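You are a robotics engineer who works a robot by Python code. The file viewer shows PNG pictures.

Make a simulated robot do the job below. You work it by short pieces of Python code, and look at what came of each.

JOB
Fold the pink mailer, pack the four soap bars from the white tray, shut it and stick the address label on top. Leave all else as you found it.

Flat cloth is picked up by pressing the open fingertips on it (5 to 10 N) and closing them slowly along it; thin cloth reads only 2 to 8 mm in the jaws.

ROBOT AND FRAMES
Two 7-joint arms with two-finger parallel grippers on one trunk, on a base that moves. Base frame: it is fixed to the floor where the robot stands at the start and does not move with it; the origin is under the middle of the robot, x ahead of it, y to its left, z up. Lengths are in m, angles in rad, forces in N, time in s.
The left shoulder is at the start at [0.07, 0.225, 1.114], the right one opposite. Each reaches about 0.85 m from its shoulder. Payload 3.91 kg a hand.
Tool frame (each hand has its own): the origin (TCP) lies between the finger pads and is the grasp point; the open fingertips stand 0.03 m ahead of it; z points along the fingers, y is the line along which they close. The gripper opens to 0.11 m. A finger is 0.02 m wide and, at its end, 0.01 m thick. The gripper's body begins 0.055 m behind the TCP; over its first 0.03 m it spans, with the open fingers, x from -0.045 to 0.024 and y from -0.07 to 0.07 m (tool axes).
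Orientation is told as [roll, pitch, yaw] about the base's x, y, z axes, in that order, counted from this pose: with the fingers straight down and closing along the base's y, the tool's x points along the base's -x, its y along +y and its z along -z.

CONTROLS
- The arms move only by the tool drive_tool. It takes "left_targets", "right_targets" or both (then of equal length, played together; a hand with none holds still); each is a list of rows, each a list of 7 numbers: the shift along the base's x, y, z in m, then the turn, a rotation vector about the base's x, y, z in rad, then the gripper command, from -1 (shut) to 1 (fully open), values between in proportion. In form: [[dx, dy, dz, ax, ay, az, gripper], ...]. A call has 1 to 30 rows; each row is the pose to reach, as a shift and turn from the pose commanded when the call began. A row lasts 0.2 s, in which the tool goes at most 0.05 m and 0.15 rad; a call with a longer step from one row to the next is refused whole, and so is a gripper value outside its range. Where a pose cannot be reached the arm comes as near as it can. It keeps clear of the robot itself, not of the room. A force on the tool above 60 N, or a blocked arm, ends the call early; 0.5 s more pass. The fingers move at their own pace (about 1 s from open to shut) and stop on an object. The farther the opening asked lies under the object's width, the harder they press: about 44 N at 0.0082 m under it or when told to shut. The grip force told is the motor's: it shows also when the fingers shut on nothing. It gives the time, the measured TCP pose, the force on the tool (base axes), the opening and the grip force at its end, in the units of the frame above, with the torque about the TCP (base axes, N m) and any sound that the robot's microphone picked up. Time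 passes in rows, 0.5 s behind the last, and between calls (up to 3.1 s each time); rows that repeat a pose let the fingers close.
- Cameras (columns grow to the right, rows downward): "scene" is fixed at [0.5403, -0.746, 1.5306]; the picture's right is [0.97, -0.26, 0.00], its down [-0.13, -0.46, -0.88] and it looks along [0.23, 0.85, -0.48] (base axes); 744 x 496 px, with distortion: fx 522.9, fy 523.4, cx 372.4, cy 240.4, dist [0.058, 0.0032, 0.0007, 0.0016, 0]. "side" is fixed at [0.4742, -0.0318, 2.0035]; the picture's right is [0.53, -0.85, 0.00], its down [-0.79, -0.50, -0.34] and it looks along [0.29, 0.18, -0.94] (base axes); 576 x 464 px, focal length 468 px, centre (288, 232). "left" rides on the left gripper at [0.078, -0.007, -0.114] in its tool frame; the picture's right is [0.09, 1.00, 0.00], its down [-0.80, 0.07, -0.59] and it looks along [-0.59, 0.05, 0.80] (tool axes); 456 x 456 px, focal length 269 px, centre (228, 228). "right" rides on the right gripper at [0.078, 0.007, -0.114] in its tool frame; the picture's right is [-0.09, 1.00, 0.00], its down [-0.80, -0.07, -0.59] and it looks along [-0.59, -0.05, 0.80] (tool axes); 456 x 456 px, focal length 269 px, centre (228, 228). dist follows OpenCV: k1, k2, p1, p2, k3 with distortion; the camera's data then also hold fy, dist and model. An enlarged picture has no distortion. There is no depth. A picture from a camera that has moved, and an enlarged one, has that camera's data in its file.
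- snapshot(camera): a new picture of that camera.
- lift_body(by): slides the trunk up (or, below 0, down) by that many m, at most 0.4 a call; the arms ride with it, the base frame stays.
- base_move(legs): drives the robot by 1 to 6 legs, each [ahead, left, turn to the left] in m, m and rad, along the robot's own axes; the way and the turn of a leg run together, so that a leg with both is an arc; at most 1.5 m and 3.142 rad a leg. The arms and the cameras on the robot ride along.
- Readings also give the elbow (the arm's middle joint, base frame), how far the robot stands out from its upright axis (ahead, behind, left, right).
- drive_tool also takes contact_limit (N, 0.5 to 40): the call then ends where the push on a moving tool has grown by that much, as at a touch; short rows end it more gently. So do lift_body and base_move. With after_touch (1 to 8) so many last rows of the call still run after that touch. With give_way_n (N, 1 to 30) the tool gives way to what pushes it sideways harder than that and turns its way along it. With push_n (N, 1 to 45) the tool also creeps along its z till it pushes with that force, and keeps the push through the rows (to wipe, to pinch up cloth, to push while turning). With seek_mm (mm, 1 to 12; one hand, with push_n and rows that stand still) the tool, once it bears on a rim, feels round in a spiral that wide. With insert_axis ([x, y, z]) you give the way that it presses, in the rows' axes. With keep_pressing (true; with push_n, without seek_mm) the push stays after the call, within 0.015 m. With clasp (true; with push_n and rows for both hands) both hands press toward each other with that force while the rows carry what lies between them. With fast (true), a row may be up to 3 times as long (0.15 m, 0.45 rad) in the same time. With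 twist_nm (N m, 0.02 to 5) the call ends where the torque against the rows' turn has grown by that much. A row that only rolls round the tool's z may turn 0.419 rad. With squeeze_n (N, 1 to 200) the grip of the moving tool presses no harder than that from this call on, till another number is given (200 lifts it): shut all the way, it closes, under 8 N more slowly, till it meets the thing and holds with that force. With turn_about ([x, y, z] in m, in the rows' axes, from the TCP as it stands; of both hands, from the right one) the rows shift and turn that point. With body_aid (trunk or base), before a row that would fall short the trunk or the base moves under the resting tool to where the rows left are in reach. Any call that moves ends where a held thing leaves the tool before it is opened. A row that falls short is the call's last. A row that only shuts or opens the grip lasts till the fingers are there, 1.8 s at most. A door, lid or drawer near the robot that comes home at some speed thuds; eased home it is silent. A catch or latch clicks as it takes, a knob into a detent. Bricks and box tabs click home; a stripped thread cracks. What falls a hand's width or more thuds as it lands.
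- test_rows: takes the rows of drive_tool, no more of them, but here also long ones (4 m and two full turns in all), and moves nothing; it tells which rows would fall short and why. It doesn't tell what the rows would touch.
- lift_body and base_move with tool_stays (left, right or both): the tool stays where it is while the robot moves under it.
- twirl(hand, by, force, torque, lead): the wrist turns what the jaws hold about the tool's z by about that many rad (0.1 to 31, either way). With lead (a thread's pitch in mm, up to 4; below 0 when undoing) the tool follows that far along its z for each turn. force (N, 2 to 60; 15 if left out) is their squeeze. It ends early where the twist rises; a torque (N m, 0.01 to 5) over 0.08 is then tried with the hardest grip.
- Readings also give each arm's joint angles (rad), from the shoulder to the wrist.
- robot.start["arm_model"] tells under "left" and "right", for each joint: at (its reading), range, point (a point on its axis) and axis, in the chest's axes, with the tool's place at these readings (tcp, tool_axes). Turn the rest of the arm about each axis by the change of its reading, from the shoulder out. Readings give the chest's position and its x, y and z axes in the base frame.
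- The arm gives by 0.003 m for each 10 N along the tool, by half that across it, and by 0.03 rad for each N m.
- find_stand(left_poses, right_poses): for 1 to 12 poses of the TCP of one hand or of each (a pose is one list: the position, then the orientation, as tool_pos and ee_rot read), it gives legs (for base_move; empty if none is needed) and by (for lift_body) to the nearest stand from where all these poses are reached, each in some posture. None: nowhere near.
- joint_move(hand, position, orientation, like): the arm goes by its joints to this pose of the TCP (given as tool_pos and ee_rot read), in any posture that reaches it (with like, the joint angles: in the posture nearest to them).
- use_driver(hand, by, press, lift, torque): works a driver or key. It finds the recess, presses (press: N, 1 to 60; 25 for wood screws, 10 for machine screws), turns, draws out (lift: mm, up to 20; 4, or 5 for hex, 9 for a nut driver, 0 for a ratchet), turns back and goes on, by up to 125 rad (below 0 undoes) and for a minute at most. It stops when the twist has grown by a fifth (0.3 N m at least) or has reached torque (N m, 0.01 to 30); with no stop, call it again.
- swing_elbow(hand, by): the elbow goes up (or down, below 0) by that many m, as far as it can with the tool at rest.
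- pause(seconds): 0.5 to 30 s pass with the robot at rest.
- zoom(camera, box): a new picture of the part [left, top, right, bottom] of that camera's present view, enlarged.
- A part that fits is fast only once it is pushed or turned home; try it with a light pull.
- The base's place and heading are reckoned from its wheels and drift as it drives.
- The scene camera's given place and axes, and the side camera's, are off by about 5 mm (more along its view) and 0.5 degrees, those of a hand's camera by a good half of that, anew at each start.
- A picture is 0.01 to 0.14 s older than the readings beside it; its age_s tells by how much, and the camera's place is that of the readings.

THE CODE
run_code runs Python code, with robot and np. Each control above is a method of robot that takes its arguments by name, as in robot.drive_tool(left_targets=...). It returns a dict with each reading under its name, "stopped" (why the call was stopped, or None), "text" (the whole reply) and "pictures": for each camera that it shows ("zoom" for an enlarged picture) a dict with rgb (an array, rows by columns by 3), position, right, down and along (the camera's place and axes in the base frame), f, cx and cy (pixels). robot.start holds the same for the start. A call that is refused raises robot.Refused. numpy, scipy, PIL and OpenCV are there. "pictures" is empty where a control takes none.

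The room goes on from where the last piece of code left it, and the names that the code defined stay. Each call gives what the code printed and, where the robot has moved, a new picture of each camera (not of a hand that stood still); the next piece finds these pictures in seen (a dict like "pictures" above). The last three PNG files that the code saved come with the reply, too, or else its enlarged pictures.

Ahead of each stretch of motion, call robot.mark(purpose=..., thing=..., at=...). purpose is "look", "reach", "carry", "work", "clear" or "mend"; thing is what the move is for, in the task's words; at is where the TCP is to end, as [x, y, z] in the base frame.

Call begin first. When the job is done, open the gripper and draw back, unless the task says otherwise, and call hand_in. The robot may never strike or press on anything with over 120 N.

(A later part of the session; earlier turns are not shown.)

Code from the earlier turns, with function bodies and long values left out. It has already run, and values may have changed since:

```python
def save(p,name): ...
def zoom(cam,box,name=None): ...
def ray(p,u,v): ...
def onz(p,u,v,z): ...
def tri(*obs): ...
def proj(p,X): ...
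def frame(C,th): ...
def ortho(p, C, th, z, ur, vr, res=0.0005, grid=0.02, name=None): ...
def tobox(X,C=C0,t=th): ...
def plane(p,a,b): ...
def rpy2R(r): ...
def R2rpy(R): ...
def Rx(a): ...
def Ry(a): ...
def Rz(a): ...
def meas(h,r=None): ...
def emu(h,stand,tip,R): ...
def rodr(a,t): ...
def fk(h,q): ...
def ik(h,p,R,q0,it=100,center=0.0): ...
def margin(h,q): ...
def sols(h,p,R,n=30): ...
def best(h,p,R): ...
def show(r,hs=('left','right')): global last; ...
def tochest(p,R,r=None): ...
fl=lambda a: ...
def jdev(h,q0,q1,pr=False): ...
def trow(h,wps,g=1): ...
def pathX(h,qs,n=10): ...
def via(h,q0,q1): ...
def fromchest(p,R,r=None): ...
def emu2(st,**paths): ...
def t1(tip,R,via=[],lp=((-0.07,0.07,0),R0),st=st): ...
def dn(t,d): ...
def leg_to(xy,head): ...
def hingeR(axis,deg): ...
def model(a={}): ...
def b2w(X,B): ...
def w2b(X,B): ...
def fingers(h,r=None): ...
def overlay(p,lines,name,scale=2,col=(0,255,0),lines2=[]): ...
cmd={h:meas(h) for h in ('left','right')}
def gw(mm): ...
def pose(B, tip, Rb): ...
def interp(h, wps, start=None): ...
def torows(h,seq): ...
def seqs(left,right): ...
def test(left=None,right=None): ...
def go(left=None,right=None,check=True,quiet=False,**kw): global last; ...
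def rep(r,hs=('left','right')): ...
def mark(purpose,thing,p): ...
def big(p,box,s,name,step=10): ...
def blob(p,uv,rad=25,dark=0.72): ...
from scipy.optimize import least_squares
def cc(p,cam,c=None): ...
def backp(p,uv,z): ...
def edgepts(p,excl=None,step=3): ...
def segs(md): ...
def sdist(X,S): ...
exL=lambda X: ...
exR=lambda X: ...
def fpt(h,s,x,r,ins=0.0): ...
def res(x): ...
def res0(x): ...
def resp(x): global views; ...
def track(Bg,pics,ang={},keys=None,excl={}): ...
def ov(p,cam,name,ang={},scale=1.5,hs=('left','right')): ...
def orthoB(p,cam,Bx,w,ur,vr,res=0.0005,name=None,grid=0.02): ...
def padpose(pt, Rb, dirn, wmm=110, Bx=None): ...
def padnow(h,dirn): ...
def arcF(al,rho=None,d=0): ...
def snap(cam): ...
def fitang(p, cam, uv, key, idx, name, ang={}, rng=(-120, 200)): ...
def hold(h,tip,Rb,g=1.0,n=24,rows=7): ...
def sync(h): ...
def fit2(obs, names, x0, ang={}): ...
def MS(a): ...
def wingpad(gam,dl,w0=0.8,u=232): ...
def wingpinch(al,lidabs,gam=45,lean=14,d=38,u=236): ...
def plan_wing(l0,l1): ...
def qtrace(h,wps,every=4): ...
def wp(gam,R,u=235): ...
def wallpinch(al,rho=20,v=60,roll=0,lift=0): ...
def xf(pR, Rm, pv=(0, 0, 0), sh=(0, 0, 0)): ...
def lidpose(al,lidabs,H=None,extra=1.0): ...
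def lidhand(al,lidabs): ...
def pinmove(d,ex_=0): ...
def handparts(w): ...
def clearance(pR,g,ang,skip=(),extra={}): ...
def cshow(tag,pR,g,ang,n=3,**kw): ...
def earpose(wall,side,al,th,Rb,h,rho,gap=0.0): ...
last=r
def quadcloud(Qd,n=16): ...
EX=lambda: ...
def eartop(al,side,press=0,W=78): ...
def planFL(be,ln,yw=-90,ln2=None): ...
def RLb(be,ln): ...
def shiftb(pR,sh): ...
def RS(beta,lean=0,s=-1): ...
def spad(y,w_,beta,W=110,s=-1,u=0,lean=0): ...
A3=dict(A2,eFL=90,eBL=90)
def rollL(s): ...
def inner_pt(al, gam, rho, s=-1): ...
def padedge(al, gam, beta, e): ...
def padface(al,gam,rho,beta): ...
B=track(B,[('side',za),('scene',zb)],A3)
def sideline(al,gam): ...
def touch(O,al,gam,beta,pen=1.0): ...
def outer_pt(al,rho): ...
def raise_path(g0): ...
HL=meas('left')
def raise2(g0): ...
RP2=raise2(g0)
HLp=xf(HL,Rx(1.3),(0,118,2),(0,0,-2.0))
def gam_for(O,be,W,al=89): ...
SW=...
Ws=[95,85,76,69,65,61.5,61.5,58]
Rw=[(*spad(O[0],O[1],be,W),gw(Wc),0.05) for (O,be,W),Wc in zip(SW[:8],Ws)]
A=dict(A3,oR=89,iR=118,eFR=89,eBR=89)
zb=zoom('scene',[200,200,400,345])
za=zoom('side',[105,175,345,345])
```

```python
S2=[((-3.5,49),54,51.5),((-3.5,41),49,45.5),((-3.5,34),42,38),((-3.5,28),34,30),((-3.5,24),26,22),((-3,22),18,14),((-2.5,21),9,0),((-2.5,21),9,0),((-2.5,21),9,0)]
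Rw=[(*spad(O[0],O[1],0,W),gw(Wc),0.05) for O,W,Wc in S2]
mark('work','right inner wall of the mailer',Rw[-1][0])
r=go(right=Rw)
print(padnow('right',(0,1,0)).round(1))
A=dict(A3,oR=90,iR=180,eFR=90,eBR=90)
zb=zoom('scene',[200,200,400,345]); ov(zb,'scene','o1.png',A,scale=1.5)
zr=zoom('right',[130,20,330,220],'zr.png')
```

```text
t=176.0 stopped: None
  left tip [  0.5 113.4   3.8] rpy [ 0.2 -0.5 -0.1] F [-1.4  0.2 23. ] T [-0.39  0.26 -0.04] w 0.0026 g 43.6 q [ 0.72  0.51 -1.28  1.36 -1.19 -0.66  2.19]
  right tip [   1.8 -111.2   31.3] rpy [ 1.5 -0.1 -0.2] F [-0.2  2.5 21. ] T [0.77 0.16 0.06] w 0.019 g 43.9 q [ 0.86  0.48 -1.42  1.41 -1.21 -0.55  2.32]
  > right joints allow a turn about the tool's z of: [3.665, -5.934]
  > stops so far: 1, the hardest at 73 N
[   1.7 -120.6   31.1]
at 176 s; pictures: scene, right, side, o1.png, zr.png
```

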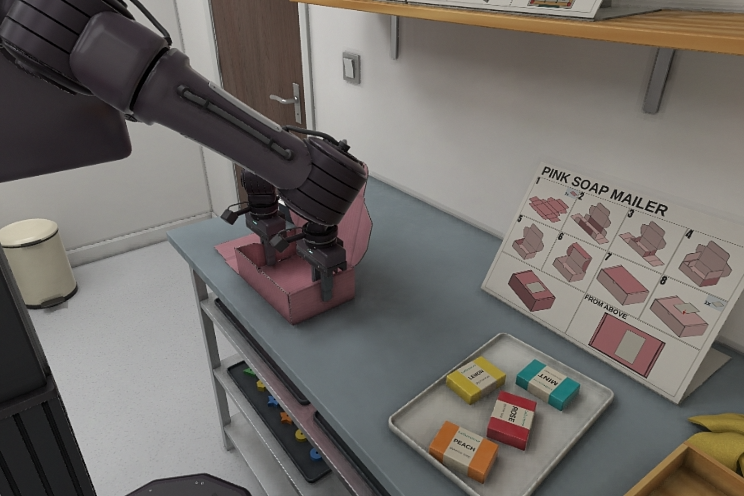

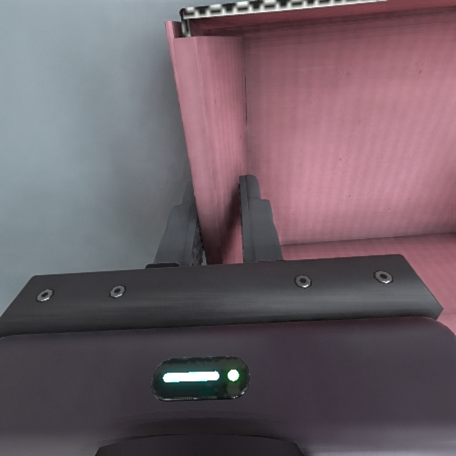

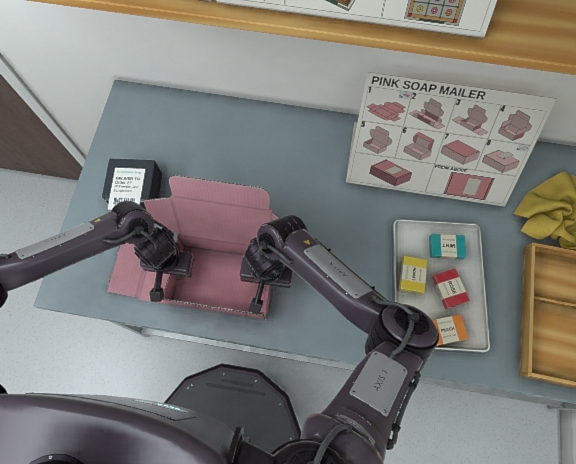

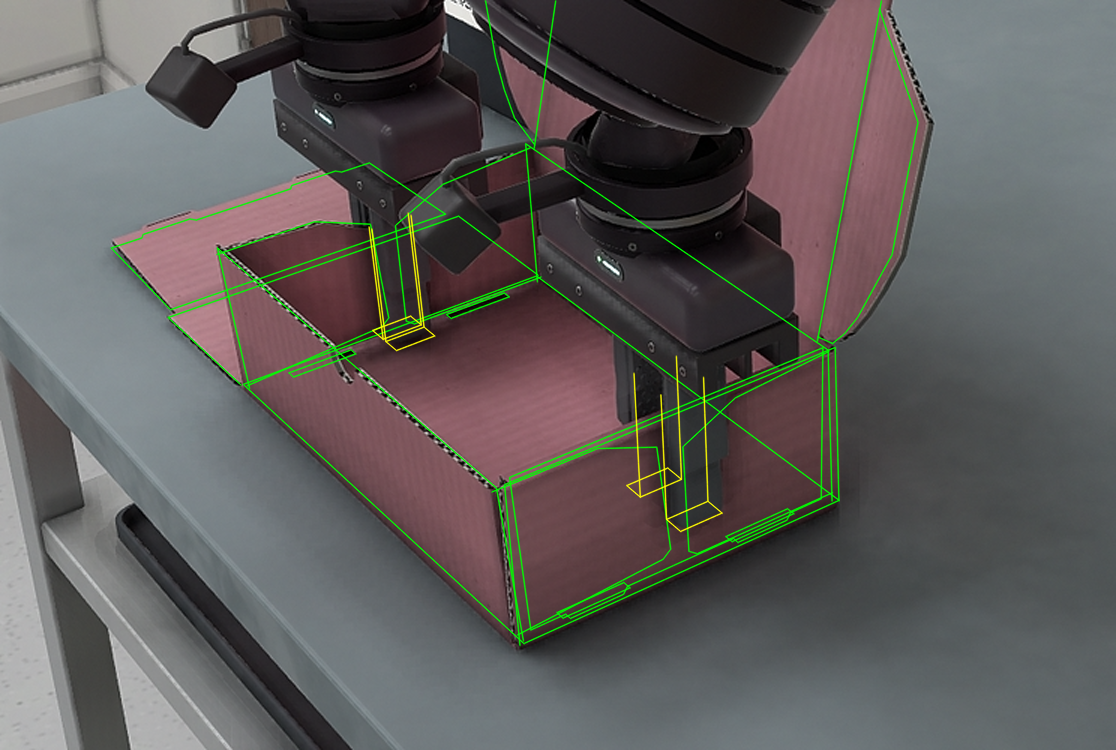

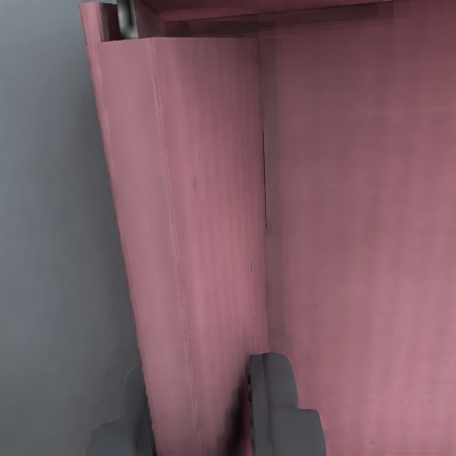

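```python
print(last['text'])
p,R=cmd['right']; print('cmd tip',w2b(p+0.03*R[:,2],B).round(1)); 
zr=zoom('right',[160,0,290,130],'zr.png')
zl=zoom('left',[0,0,456,456],'zl.png')
```

```text
clock: 176.0
left_tool_pos: [0.5804, 0.3583, 0.8948]
left_ee_rot: [0.004, -0.008, 0.416]
left_ft_force: [-1.4, -0.4, 23.0]
left_mean force: [-0.7, -0.66, 22.52]
left_still pressing with: 22
left_ft_torque: [-0.46, 0.08, -0.04]
left_gripper_width: 0.0026
left_grasp_force: 43.6
left_joint angles: [0.719, 0.511, -1.281, 1.363, -1.187, -0.661, 2.194]
left_elbow: [0.3421, 0.504, 1.2418]
right_tool_pos: [0.673, 0.153, 0.9223]
right_ee_rot: [0.027, -0.001, 0.414]
right_ft_force: [-1.2, 2.2, 21.0]
right_mean force: [-2.59, 2.76, 21.2]
right_ft_torque: [0.64, 0.46, 0.06]
right_gripper_width: 0.019
right_grasp_force: 43.9
right_joint angles: [0.862, 0.485, -1.422, 1.408, -1.211, -0.55, 2.32]
right_elbow: [0.6401, -0.1309, 1.2658]
right joints allow a turn about the tool's z of: [3.665, -5.934]
trunk travel left (down, up): [-0.937, 0.003]
robot x, y, heading: [0.2472, 0.0764, 0.4]
stands out: [0.512, 0.265, 0.433, 0.419]
chest position: [0.2446, 0.0786, 1.4419]
chest axes: [[0.9209, 0.3899, 0.0001], [-0.3899, 0.9209, -0.0005], [-0.0002, 0.0004, 1.0]]
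stops so far: 1, the hardest at 73 N
cmd tip [  -0. -119.   21.]
at 176 s; pictures: zr.png, zl.png
```

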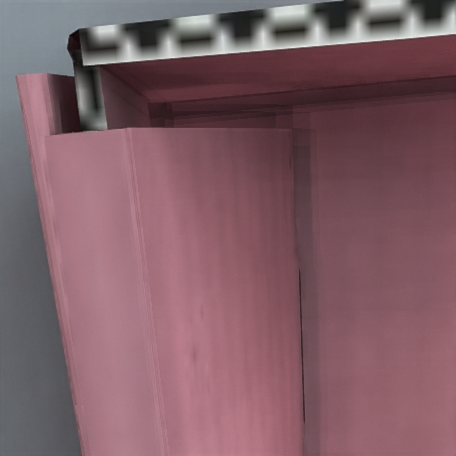

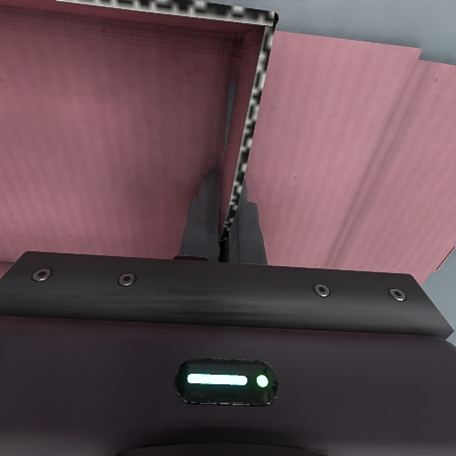

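```python
c0=cmd['right']
Rw=[(*shiftb(c0,(0,0,4)),-1.0),(*shiftb(c0,(0,0,8)),-1.0),(*shiftb(c0,(0,0,8)),-1.0),(*shiftb(c0,(0,0,8)),-1.0)]
mark('work','right inner wall of the mailer',Rw[-1][0])
r=go(right=Rw)
zr=zoom('right',[130,0,330,200],'zr.png')
```

```text
t=177.5 stopped: None
  left tip [  0.4 113.2   3.8] rpy [ 0.3 -0.3 -0.1] F [-1.2  0.3 19.6] T [-0.43  0.11 -0.08] w 0.0026 g 44.4 q [ 0.72  0.52 -1.28  1.37 -1.19 -0.66  2.2 ]
  right tip [   1.7 -116.4   33.4] rpy [ 0.2  0.2 -0.3] F [0.8 1.3 8.1] T [-0.12  0.09  0.07] w 0.0088 g 39.7 q [ 0.87  0.48 -1.42  1.41 -1.24 -0.56  2.34]
  > right joints allow a turn about the tool's z of: [3.84, -5.934]
  > stops so far: 1, the hardest at 73 N
at 178 s; pictures: scene, right, side, zr.png
```

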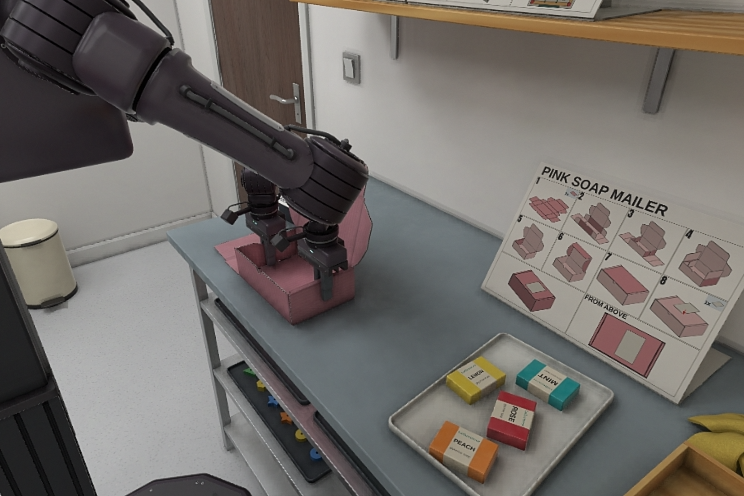

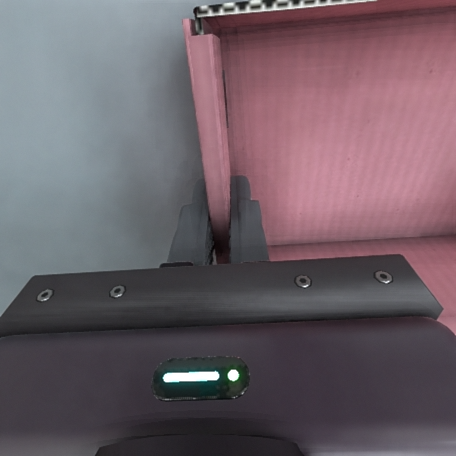

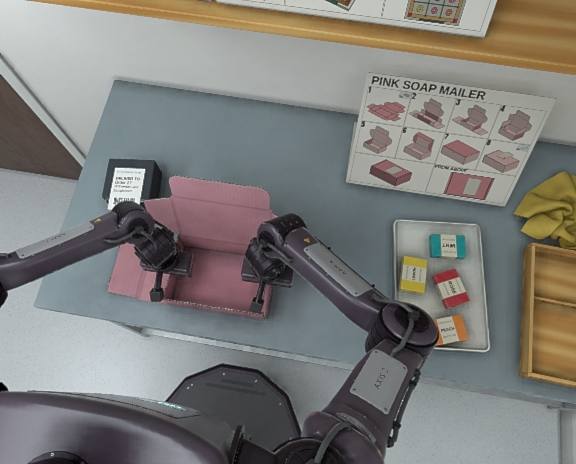

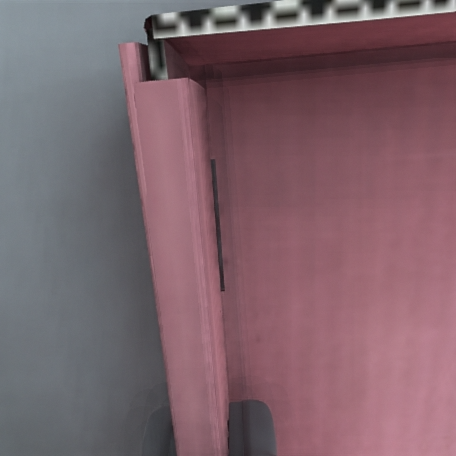

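```python
print(last['text']); print([k for k in last.keys()])
zr=zoom('right',[180,10,270,130],'zr.png')
zb=zoom('scene',[275,255,370,330],'zb.png')
```

```text
clock: 177.5
left_tool_pos: [0.5805, 0.3581, 0.8948]
left_ee_rot: [0.005, -0.005, 0.416]
left_ft_force: [-1.2, -0.2, 19.6]
left_mean force: [-2.47, -0.31, 20.65]
left_still pressing with: 22
left_ft_torque: [-0.44, -0.08, -0.08]
left_gripper_width: 0.0026
left_grasp_force: 44.4
left_joint angles: [0.717, 0.517, -1.281, 1.374, -1.187, -0.663, 2.197]
left_elbow: [0.3385, 0.5051, 1.2419]
right_tool_pos: [0.6749, 0.1489, 0.9244]
right_ee_rot: [0.003, 0.004, 0.412]
right_ft_force: [0.2, 1.5, 8.1]
right_mean force: [-1.13, 2.85, 5.97]
right_ft_torque: [-0.15, 0.03, 0.07]
right_gripper_width: 0.0088
right_grasp_force: 39.7
right_joint angles: [0.867, 0.48, -1.422, 1.408, -1.243, -0.564, 2.342]
right_elbow: [0.6383, -0.1325, 1.2648]
right joints allow a turn about the tool's z of: [3.84, -5.934]
trunk travel left (down, up): [-0.937, 0.003]
robot x, y, heading: [0.2473, 0.0762, 0.4]
stands out: [0.515, 0.265, 0.434, 0.418]
chest position: [0.2472, 0.08, 1.4419]
chest axes: [[0.9211, 0.3894, -0.0015], [-0.3894, 0.9211, -0.0002], [0.0013, 0.0008, 1.0]]
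stops so far: 1, the hardest at 73 N
['stopped', 'text', 'clock', 'left_tool_pos', 'left_ee_rot', 'left_ft_force', 'left_mean force', 'left_still pressing with', 'left_ft_torque', 'left_gripper_width', 'left_grasp_force', 'left_joint angles', 'left_elbow', 'right_tool_pos', 'right_ee_rot', 'right_ft_force', 'right_mean force', 'right_ft_torque', 'right_gripper_width', 'right_grasp_force', 'right_joint angles', 'right_elbow', "right joints allow a turn about the tool's z of", 'trunk travel left (down, up)', 'robot x, y, heading', 'stands out', 'chest position', 'chest axes', 'stops so far', 'pictures']
at 178 s; pictures: zr.png, zb.png
```

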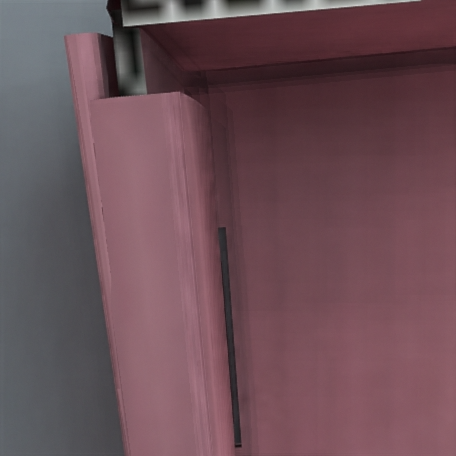

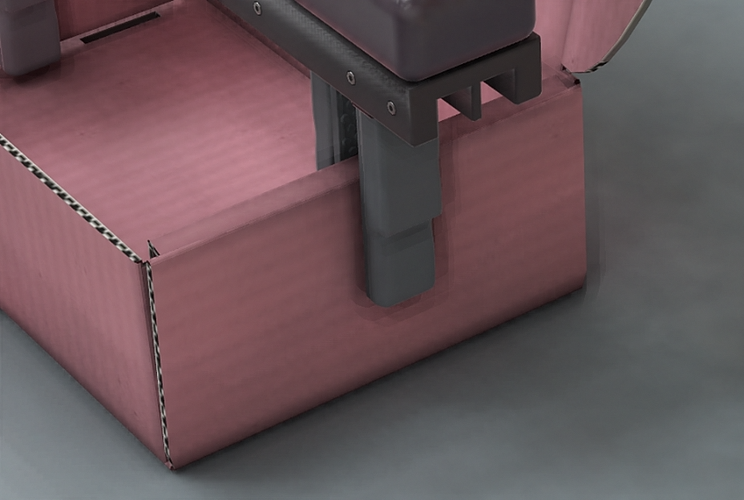

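```python
c0=cmd['right']
Rw=[(*shiftb(c0,(0,0,-d)),-1.0) for d in (1,4,8,12,15,18)]
mark('work','right inner wall of the mailer',Rw[-1][0])
r=go(right=Rw,squeeze_n=15)
zr=zoom('right',[180,10,270,130],'zr.png')
zb=zoom('scene',[275,255,370,330],'zb.png')
```

```text
t=179.2 stopped: None
  left tip [  0.5 113.1   3.8] rpy [ 0.2 -0.4 -0.1] F [-2.1  0.8 22.2] T [-0.42  0.1  -0.05] w 0.0026 g 44.2 q [ 0.72  0.51 -1.28  1.37 -1.19 -0.66  2.2 ]
  right tip [   1.1 -116.5   18. ] rpy [ 0.1 -0.1 -0.2] F [-0.4 -1.  13.9] T [ 0.06  0.01 -0.15] w 0.0097 g 12.0 q [ 0.87  0.47 -1.46  1.36 -1.18 -0.55  2.31]
  > right joints allow a turn about the tool's z of: [3.491, -5.934]
  > heard: click, click
  > stops so far: 1, the hardest at 73 N
at 179 s; pictures: scene, right, side, zr.png, zb.png
```

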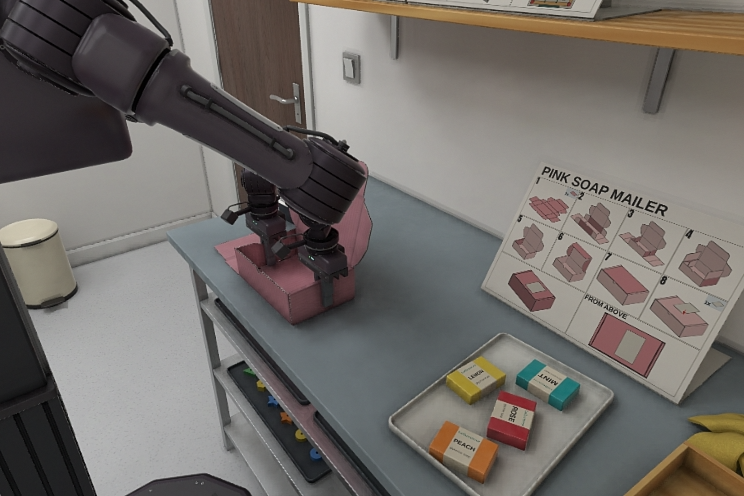

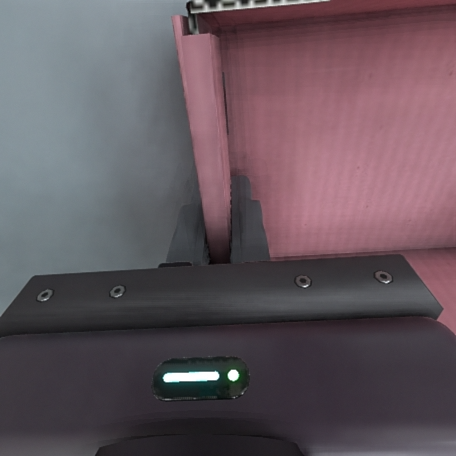

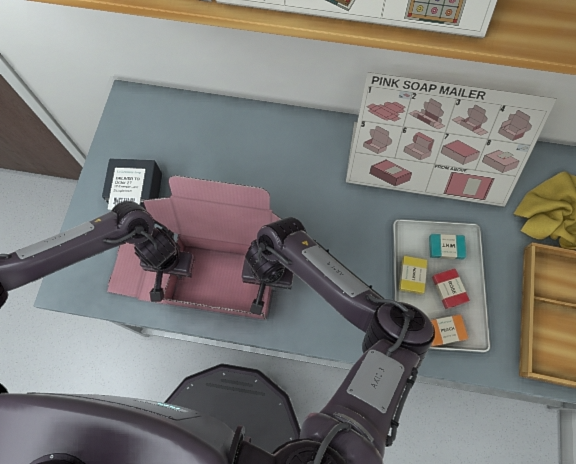

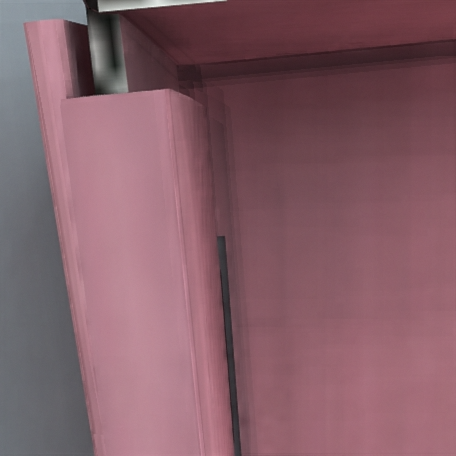

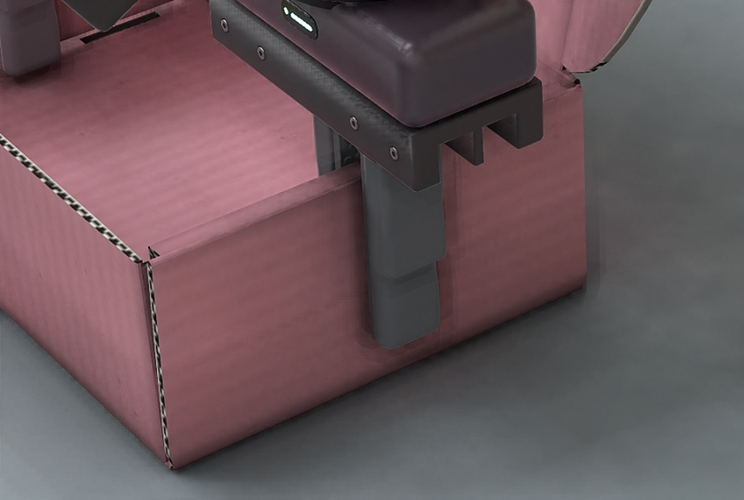

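```python
import linecache
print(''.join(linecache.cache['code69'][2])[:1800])
A5=dict(A3,oR=90,iR=180,eFR=90,eBR=90,F=86,eFL=78,eBL=80)
sync('left'); sync('right')
HR=meas('right')
def rollR(s): return xf(HR,Rx(5*s),(0,-121,0),(0,0,1.5*s))
def sp(y,w_,b,W=110): return spad(y,w_,b,W,s=1)
# left hand: out of the ears, over to the edge of the flat left panel
pL=meas('left')
Lw=[(*shiftb(pL,(0,0,3)),gw(14),0.05),(*shiftb(pL,(0,0,30)),gw(22),0.05),(*shiftb(pL,(0,2,62)),gw(30),0.05),(*pose(B,(0,135,88),RS(5,0,1)),gw(50),0.05),(*pose(B,(0,180,90),RS(12,0,1)),gw(80),0.05),(*pose(B,(0,225,72),RS(19,0,1)),gw(105),0.05),(*sp(-172,22,24),1.0,0.05),(*sp(-170,7.5,25),1.0,0.05)]
for x_ in Lw: cshow('',x_[:2],x_[2],A5,extra=EX())
print(test(left=Lw),len(interp('left',Lw)))
full=Lw+[(*sp(-146,8.5,35),1.0)]+[(*sp(*padface(0,g_,54,25),25),1.0) for g_ in (69,110,151)]+[(*sp(-110,40,47),1.0),(*sp(-88,11,50),1.0),(*sp(-68,11,50),1.0),(*sp(-3,64,38),1.0),(*sp(-2.5,57,0,58),1.0)]
for x_ in full[len(Lw):]: print([(round(float(d)),a,c) for d,a,c in clearance(x_[:2],1,A5,extra=EX()) if c in('disp','wL','lid','table')][:3])
print(test(left=full)); qtrace('left',full,3)
```

```text
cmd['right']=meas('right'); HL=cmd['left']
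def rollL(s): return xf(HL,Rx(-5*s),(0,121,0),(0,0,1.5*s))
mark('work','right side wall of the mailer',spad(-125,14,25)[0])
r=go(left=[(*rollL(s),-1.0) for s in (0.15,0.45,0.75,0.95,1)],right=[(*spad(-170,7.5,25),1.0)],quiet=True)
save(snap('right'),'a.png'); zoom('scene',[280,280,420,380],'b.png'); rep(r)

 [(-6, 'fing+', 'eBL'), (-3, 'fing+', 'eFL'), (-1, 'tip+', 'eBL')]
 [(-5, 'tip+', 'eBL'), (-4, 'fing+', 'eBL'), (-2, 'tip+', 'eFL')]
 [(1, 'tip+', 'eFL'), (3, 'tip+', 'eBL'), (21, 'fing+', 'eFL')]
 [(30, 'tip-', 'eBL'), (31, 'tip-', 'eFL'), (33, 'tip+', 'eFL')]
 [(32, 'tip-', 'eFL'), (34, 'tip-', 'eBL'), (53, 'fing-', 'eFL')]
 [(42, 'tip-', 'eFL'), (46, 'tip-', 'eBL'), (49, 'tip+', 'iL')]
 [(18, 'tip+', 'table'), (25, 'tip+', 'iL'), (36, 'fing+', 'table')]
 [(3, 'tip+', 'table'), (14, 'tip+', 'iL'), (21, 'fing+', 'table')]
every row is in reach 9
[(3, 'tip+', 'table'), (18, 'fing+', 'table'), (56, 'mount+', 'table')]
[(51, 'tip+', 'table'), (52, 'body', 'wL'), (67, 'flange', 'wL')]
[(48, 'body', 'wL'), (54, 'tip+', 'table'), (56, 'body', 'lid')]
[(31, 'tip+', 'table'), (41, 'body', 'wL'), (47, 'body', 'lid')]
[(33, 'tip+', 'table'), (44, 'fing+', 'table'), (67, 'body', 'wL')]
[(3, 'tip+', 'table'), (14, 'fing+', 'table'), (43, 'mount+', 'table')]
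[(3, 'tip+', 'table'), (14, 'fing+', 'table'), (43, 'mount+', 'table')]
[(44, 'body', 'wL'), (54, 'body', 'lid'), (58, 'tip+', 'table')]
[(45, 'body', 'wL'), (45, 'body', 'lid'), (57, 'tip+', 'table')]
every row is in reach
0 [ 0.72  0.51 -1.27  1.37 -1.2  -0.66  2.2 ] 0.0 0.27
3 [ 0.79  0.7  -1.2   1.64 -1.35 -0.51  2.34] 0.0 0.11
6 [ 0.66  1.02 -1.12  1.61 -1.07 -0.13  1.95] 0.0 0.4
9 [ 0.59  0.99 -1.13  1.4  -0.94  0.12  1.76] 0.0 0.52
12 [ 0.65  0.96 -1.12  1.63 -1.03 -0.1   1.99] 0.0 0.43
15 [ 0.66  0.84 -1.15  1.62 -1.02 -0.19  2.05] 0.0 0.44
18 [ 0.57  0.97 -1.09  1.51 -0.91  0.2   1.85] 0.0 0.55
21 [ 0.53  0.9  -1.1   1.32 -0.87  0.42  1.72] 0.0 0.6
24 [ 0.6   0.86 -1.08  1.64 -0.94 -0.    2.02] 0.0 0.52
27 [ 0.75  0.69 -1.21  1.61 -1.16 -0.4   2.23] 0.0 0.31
at 179 s; pictures: scene, side
```

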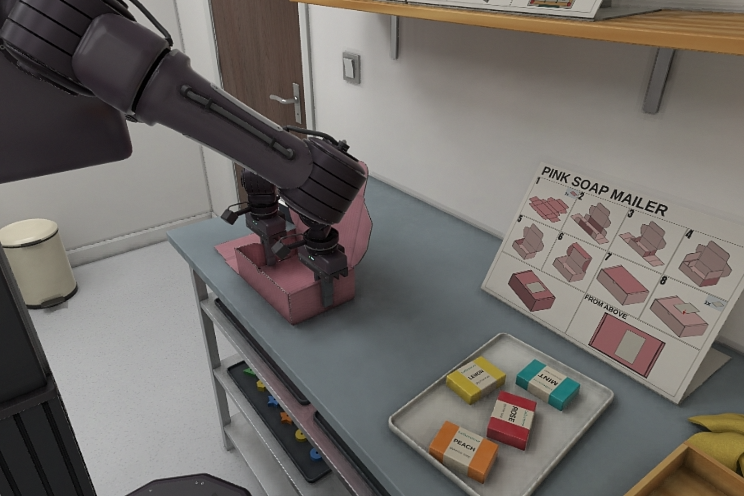

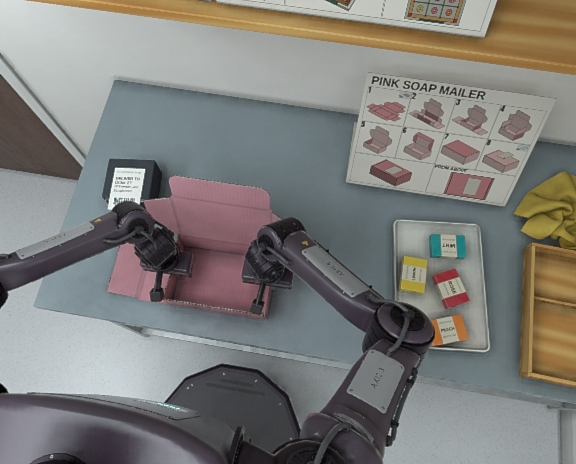

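```python
Lw=[(*shiftb(pL,(0,0,0.5)),-1.0,0.05),(*shiftb(pL,(0,0,0.5)),gw(22),0.05),(*shiftb(pL,(0,3,30)),gw(30),0.05),(*shiftb(pL,(0,6,64)),gw(42),0.05),(*pose(B,(0,142,88),RS(6,0,1)),gw(62),0.05),(*pose(B,(0,182,90),RS(13,0,1)),gw(86),0.05),(*pose(B,(0,222,76),RS(19,0,1)),gw(108),0.05),(*sp(-176,30,23),1.0,0.05),(*sp(-174,14,25),1.0,0.05),(*sp(-170,8,25),1.0,0.05)]
Rw=[(*rollR(s),-1.0,0.05) for s in (0,0,0,0,0,0.1,0.35,0.65,0.85,0.9)]
print(len(interp('left',Lw)),len(interp('right',Rw)))
mark('reach','left side wall of the mailer',Lw[-1][0])
r=go(Lw,Rw,squeeze_n=200)
print(padnow('left',(0,-1,0)).round(1))
zb=zoom('scene',[200,200,400,345]); ov(zb,'scene','o1.png',A5,scale=1.5)
za=zoom('side',[85,175,325,345]); ov(za,'side','o2.png',A5,scale=1.9)
```

```text
10 10
t=182.8 stopped: None
  left tip [ -1.6 245.1  29.9] rpy [-23.8   0.3   0.2] F [-0.6 -0.5  0.1] T [ 0.01 -0.02 -0.01] w 0.1099 g 0.0 q [ 0.64  1.02 -1.21  1.46 -0.93  0.02  1.82]
  right tip [   1.1 -121.6   18.1] rpy [3.6 0.2 0.3] F [ 0.3  0.3 -1.5] T [-0.14  0.01  0.  ] w 0.009 g 44.7 q [ 0.85  0.53 -1.44  1.42 -1.13 -0.51  2.26]
  > left joints allow a turn about the tool's z of: [5.236, -1.396]
  > right joints allow a turn about the tool's z of: [3.491, -5.76]
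  > stops so far: 1, the hardest at 73 N
[ -1.8 295.3   7.7]
at 183 s; pictures: scene, right, left, side, o1.png, o2.png
```

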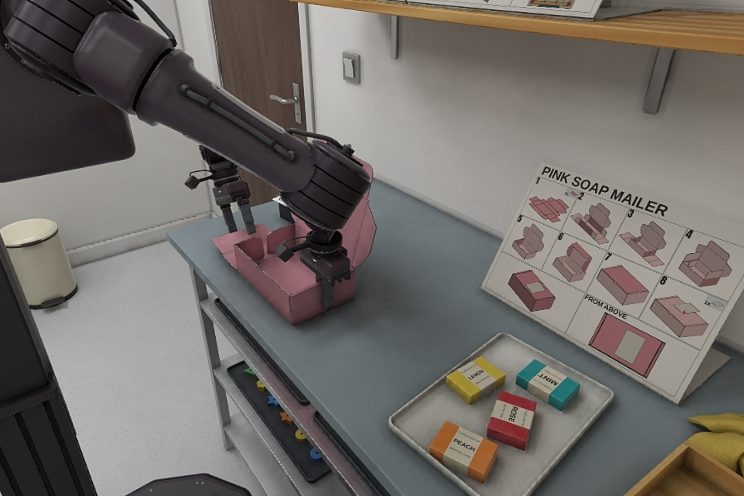

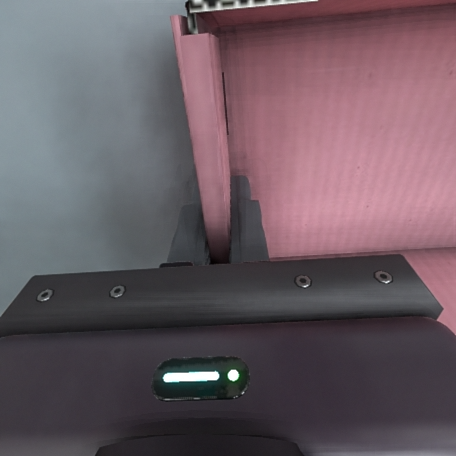

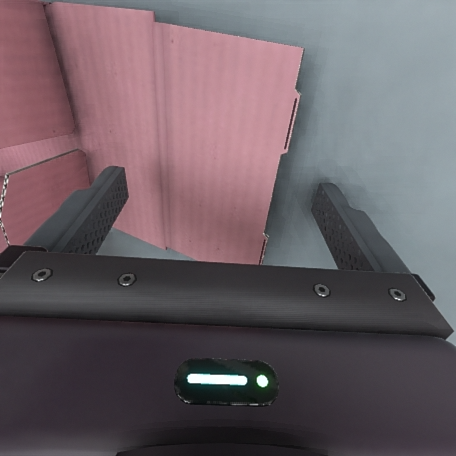

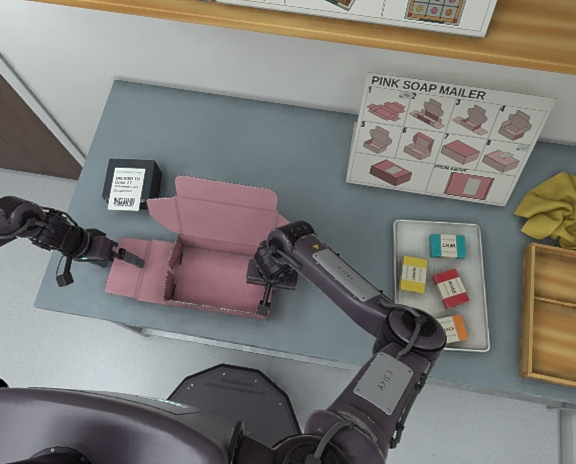

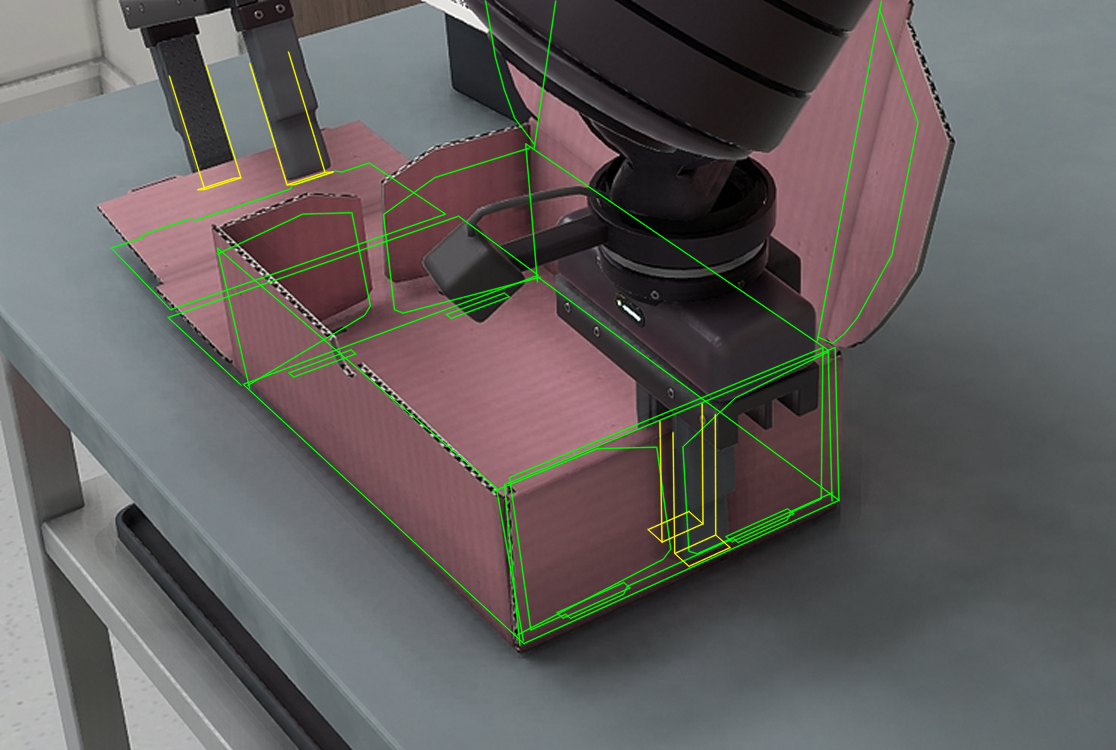

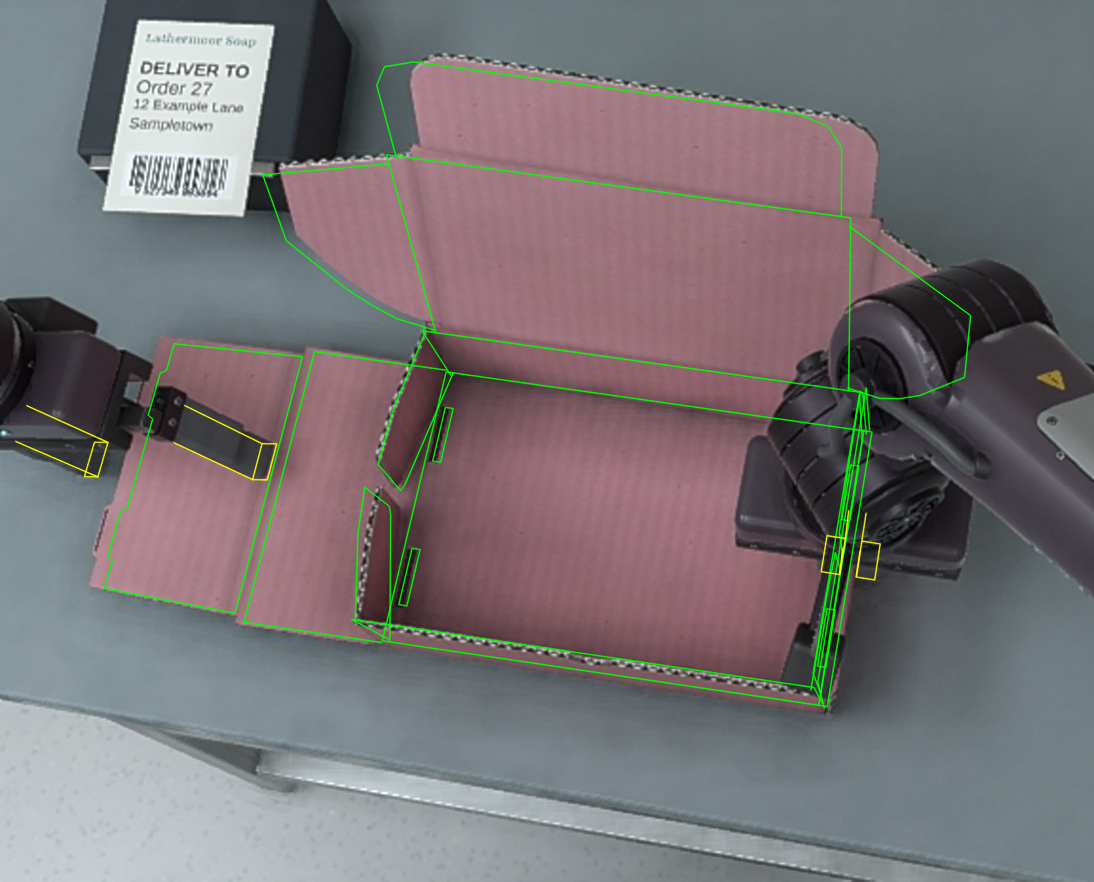

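```python
cmd['left']=meas('left'); cmd['right']=meas('right')
HR=xf(meas('right'),Rx(-3.7),(0,-123,0),(0,0,-0.3)); print(w2b(HR[0]+0.03*HR[1][:,2],B).round(1))
def rollR(s): return xf(HR,Rx(5*s),(0,-123,0),(0,0,0.5*s))
B1=B.copy(); B=np.array([*b2w(np.array([0,-1.5,0.]),B)[0][:2],B[2]])
LP=[(-157,8,31),(-146,8.5,35),(-139,11,35),(*padedge(0,27,35,21),35),(*padedge(0,34,33,21),33),(*padedge(0,42,31,20),31),(*padedge(0,50,29,20),29),(*padedge(0,58,27,20),27)]
LP+=[(*padface(0,g_,rho,25),25) for g_,rho in ((69,53),(82,53),(96,53),(110,54),(123,55),(135,55),(144,55),(152,55),(152,55))]
LP+=[(*padface(0,g_,rho,be),be) for g_,rho,be in ((135,55,25),(113,53,28),(92,48,33),(74,41,38),(58,32,43))]+[(-101,19,48),(-90,11,50)]
RL=[0.85,0.85,0.85,0.7,0.4,0.15]+[0]*14+[0.1,0.35,0.62,0.75]
Lw=[(*sp(*x),1.0,0.05) for x in LP]; Rw=[(*rollR(s),-1.0,0.05) for s in RL]
print(len(LP),len(RL),len(interp('left',Lw)))
mark('work','left side wall of the mailer',Lw[-1][0])
r=go(Lw,Rw)
print(padnow('left',(0,-1,0)).round(1))
A5['iL']=71
zb=zoom('scene',[200,200,400,345]); ov(zb,'scene','o1.png',A5,scale=1.5)
```

```text
[   1.1 -120.5   17.6]
24 24 24
t=188.0 stopped: None
  left tip [  0.6 175.6  52.2] rpy [-50.   -0.2  -0.2] F [-0.4  1.9  1. ] T [0.02 0.   0.06] w 0.1099 g 0.2 q [ 0.54  0.95 -1.13  1.33 -0.84  0.47  1.71]
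  right tip [  -0.3 -120.5   17.2] rpy [3.4 0.1 0.2] F [ 0.3 -1.3 -0.7] T [-0.4   0.04  0.07] w 0.009 g 43.7 q [ 0.84  0.53 -1.44  1.42 -1.14 -0.52  2.26]
  > left joints allow a turn about the tool's z of: [5.411, -1.571]
  > right joints allow a turn about the tool's z of: [3.491, -5.76]
  > stops so far: 1, the hardest at 73 N
[  1.  210.9  10.1]
at 188 s; pictures: scene, left, side, o1.png
```

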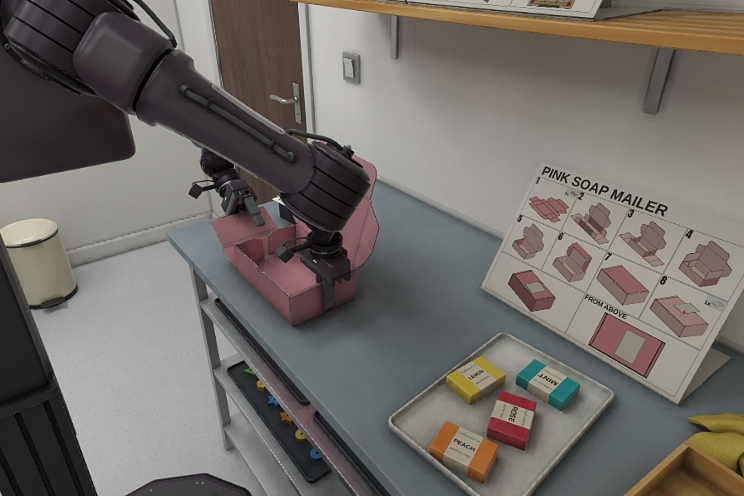

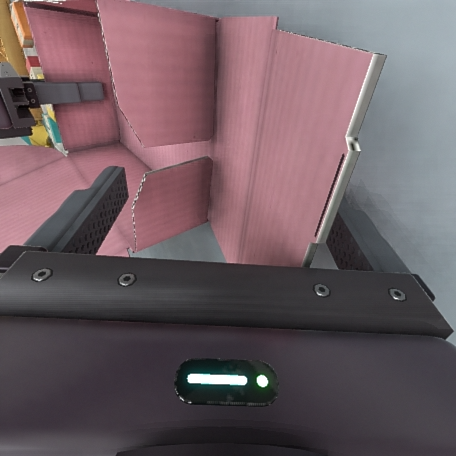

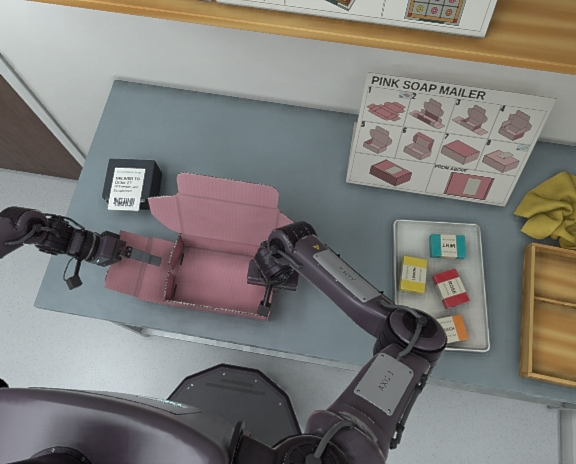

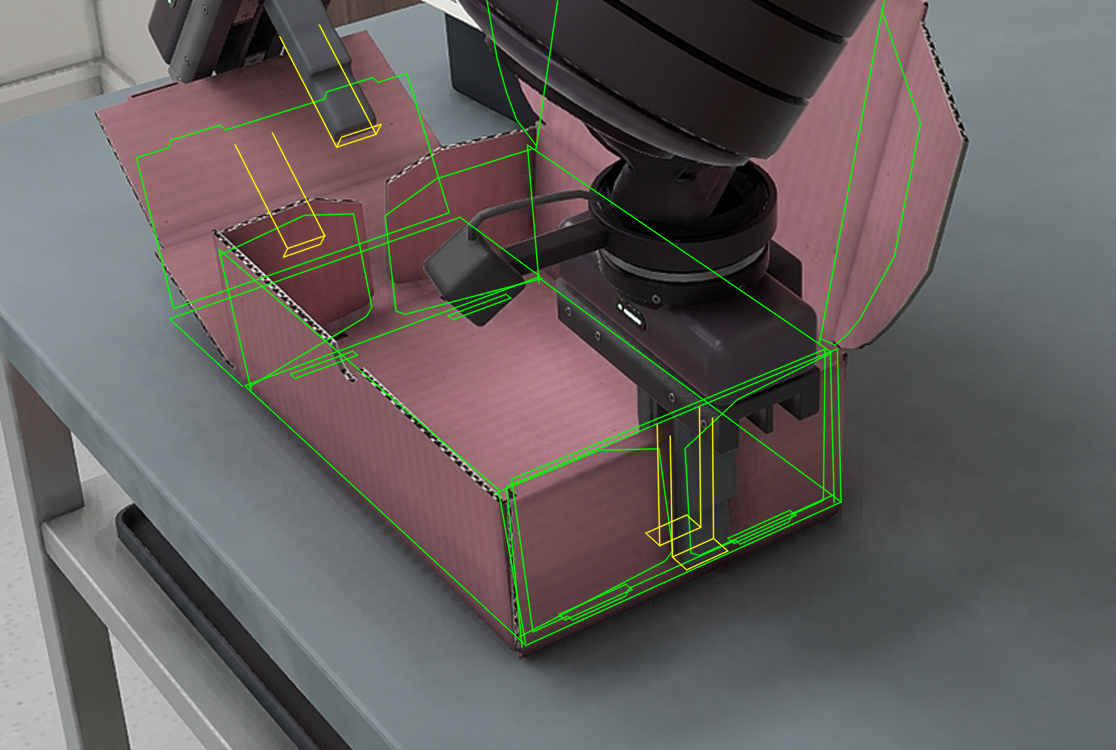

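```python
def rolled(P,a): return (np.array(P,float)-[0,-121,0])@Rx(a).T+[0,-121,0]
cb=cc(zb,'scene'); lf=seen['left']; cl=cc(lf,'left')
def sidepts(al,g,a):
    M=MS({'oL':al,'iL':g}); return rolled([(M['oL']@[-78,121,3,1])[:3],(M['oL']@[-78,197,3,1])[:3],(M['iL']@[-71,276.5,3,1])[:3],(M['iL']@[71,276.5,3,1])[:3]],a)
obs=np.array([(235,366),(156,252),(96,113),(364,31)])/1.5; obl=np.array([(217,17),(279,16),(376,54)])
def res(x):
    P=b2w(sidepts(*x[:3])+[x[3],x[4],0],B); return np.r_[(proj(cb,P)-obs).ravel(),(proj(cl,P[:3])-obl).ravel(),x[3]*0.3,x[4]*0.3]
s_=least_squares(res,[15,25,3,0,0]); print(s_.x.round(1),s_.fun.round(1))
al,g,a=s_.x[:3]; print(sidepts(al,g,a).round(1))
pr=xf(meas('left'),Rx(-a),(0,-121,0)); cshow('now',pr,1,dict(A5,oL=al,iL=g),n=5)
zl=zoom('left',[200,0,456,280],'zl.png')
```

```text
[15.5 15.3  3.7 -4.9 -1.9] [-2.5 -1.4 -1.2  1.  -0.8  0.3  0.7  0.9  0.6  2.8 -1.2  3.4 -0.  -1.7 -1.5 -0.6]
[[-78.  119.9  18.4]
 [-78.  191.7  43.3]
 [-71.  257.3  87.5]
 [ 71.  257.3  87.5]]
now [(-19, 'tip+', 'table'), (-10, 'fing+', 'table'), (-5, 'body', 'iL'), (17, 'mount+', 'table'), (17, 'tip-', 'eFL')]
at 188 s; pictures: zl.png
```

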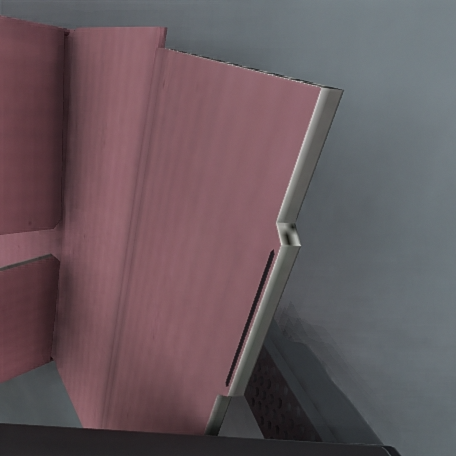

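```python
LP=[(-112,27,48,110),(-138,45,43,104),(-162,60,36,84),(-178,68,28,58),(-183,64,20,32),(-180,54,12,10),(-174,44,5,0)]
RL=[0.72,0.55,0.3,0.1,0,0,0]
Lw=[(*sp(*x),gw(x[3]),0.05) for x in LP]; Rw=[(*rollR(s),-1.0,0.05) for s in RL]
for x,x_,s in zip(LP,Lw,RL):
    pr=xf(x_[:2],Rx(-5*s),(0,-121,0))
    print(x,[[(round(float(d)),a,c) for d,a,c in clearance(pr,x_[2],dict(A5,oL=al_,iL=g_),extra=EX()) if c!='table'][:2] for al_,g_ in ((15,10),(22,12))])
full=Lw+[(*sp(y-15,w_,b,0),-1.0) for y,w_,b in ((-140,38,3),(-120,52,3),(-85,56,3),(-55,48,3),(-32,30,5))]
print(test(full,Rw),len(interp('left',Lw))); qtrace('left',full,2)
```

```text
(-112, 27, 48, 110) [[(17, 'fing+', 'iL'), (22, 'mount+', 'iL')], [(19, 'body', 'iL'), (38, 'fing+', 'iL')]]
(-138, 45, 43, 104) [[(14, 'fing+', 'iL'), (14, 'tip+', 'iL')], [(34, 'fing+', 'iL'), (35, 'tip+', 'iL')]]
(-162, 60, 36, 84) [[(17, 'tip+', 'iL'), (32, 'fing+', 'iL')], [(35, 'tip+', 'iL'), (39, 'fing+', 'iL')]]
(-178, 68, 28, 58) [[(33, 'tip+', 'iL'), (40, 'tip-', 'iL')], [(19, 'tip-', 'iL'), (36, 'fing-', 'iL')]]
(-183, 64, 20, 32) [[(20, 'tip-', 'iL'), (37, 'tip+', 'iL')], [(7, 'tip-', 'iL'), (27, 'fing-', 'iL')]]
(-180, 54, 12, 10) [[(14, 'tip-', 'iL'), (29, 'fing-', 'iL')], [(23, 'fing-', 'iL'), (25, 'tip-', 'iL')]]
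(-174, 44, 5, 0) [[(18, 'tip-', 'iL'), (19, 'fing-', 'iL')], [(23, 'fing-', 'iL'), (29, 'tip-', 'iL')]]
every row is in reach 7
0 [ 0.56  1.   -1.12  1.37 -0.88  0.46  1.72] 0.0 0.59
2 [ 0.62  1.12 -1.13  1.49 -0.96  0.29  1.78] 0.0 0.51
4 [ 0.68  1.13 -1.17  1.54 -1.02  0.01  1.83] 0.0 0.44
6 [ 0.72  1.03 -1.24  1.55 -1.08 -0.31  1.94] 0.0 0.38
8 [ 0.75  0.95 -1.26  1.6  -1.15 -0.4   2.06] 0.0 0.31
10 [ 0.78  0.88 -1.27  1.62 -1.19 -0.44  2.14] 0.0 0.28
12 [ 0.76  0.75 -1.31  1.53 -1.13 -0.48  2.16] 0.0 0.33
at 188 s; pictures: scene, side
```

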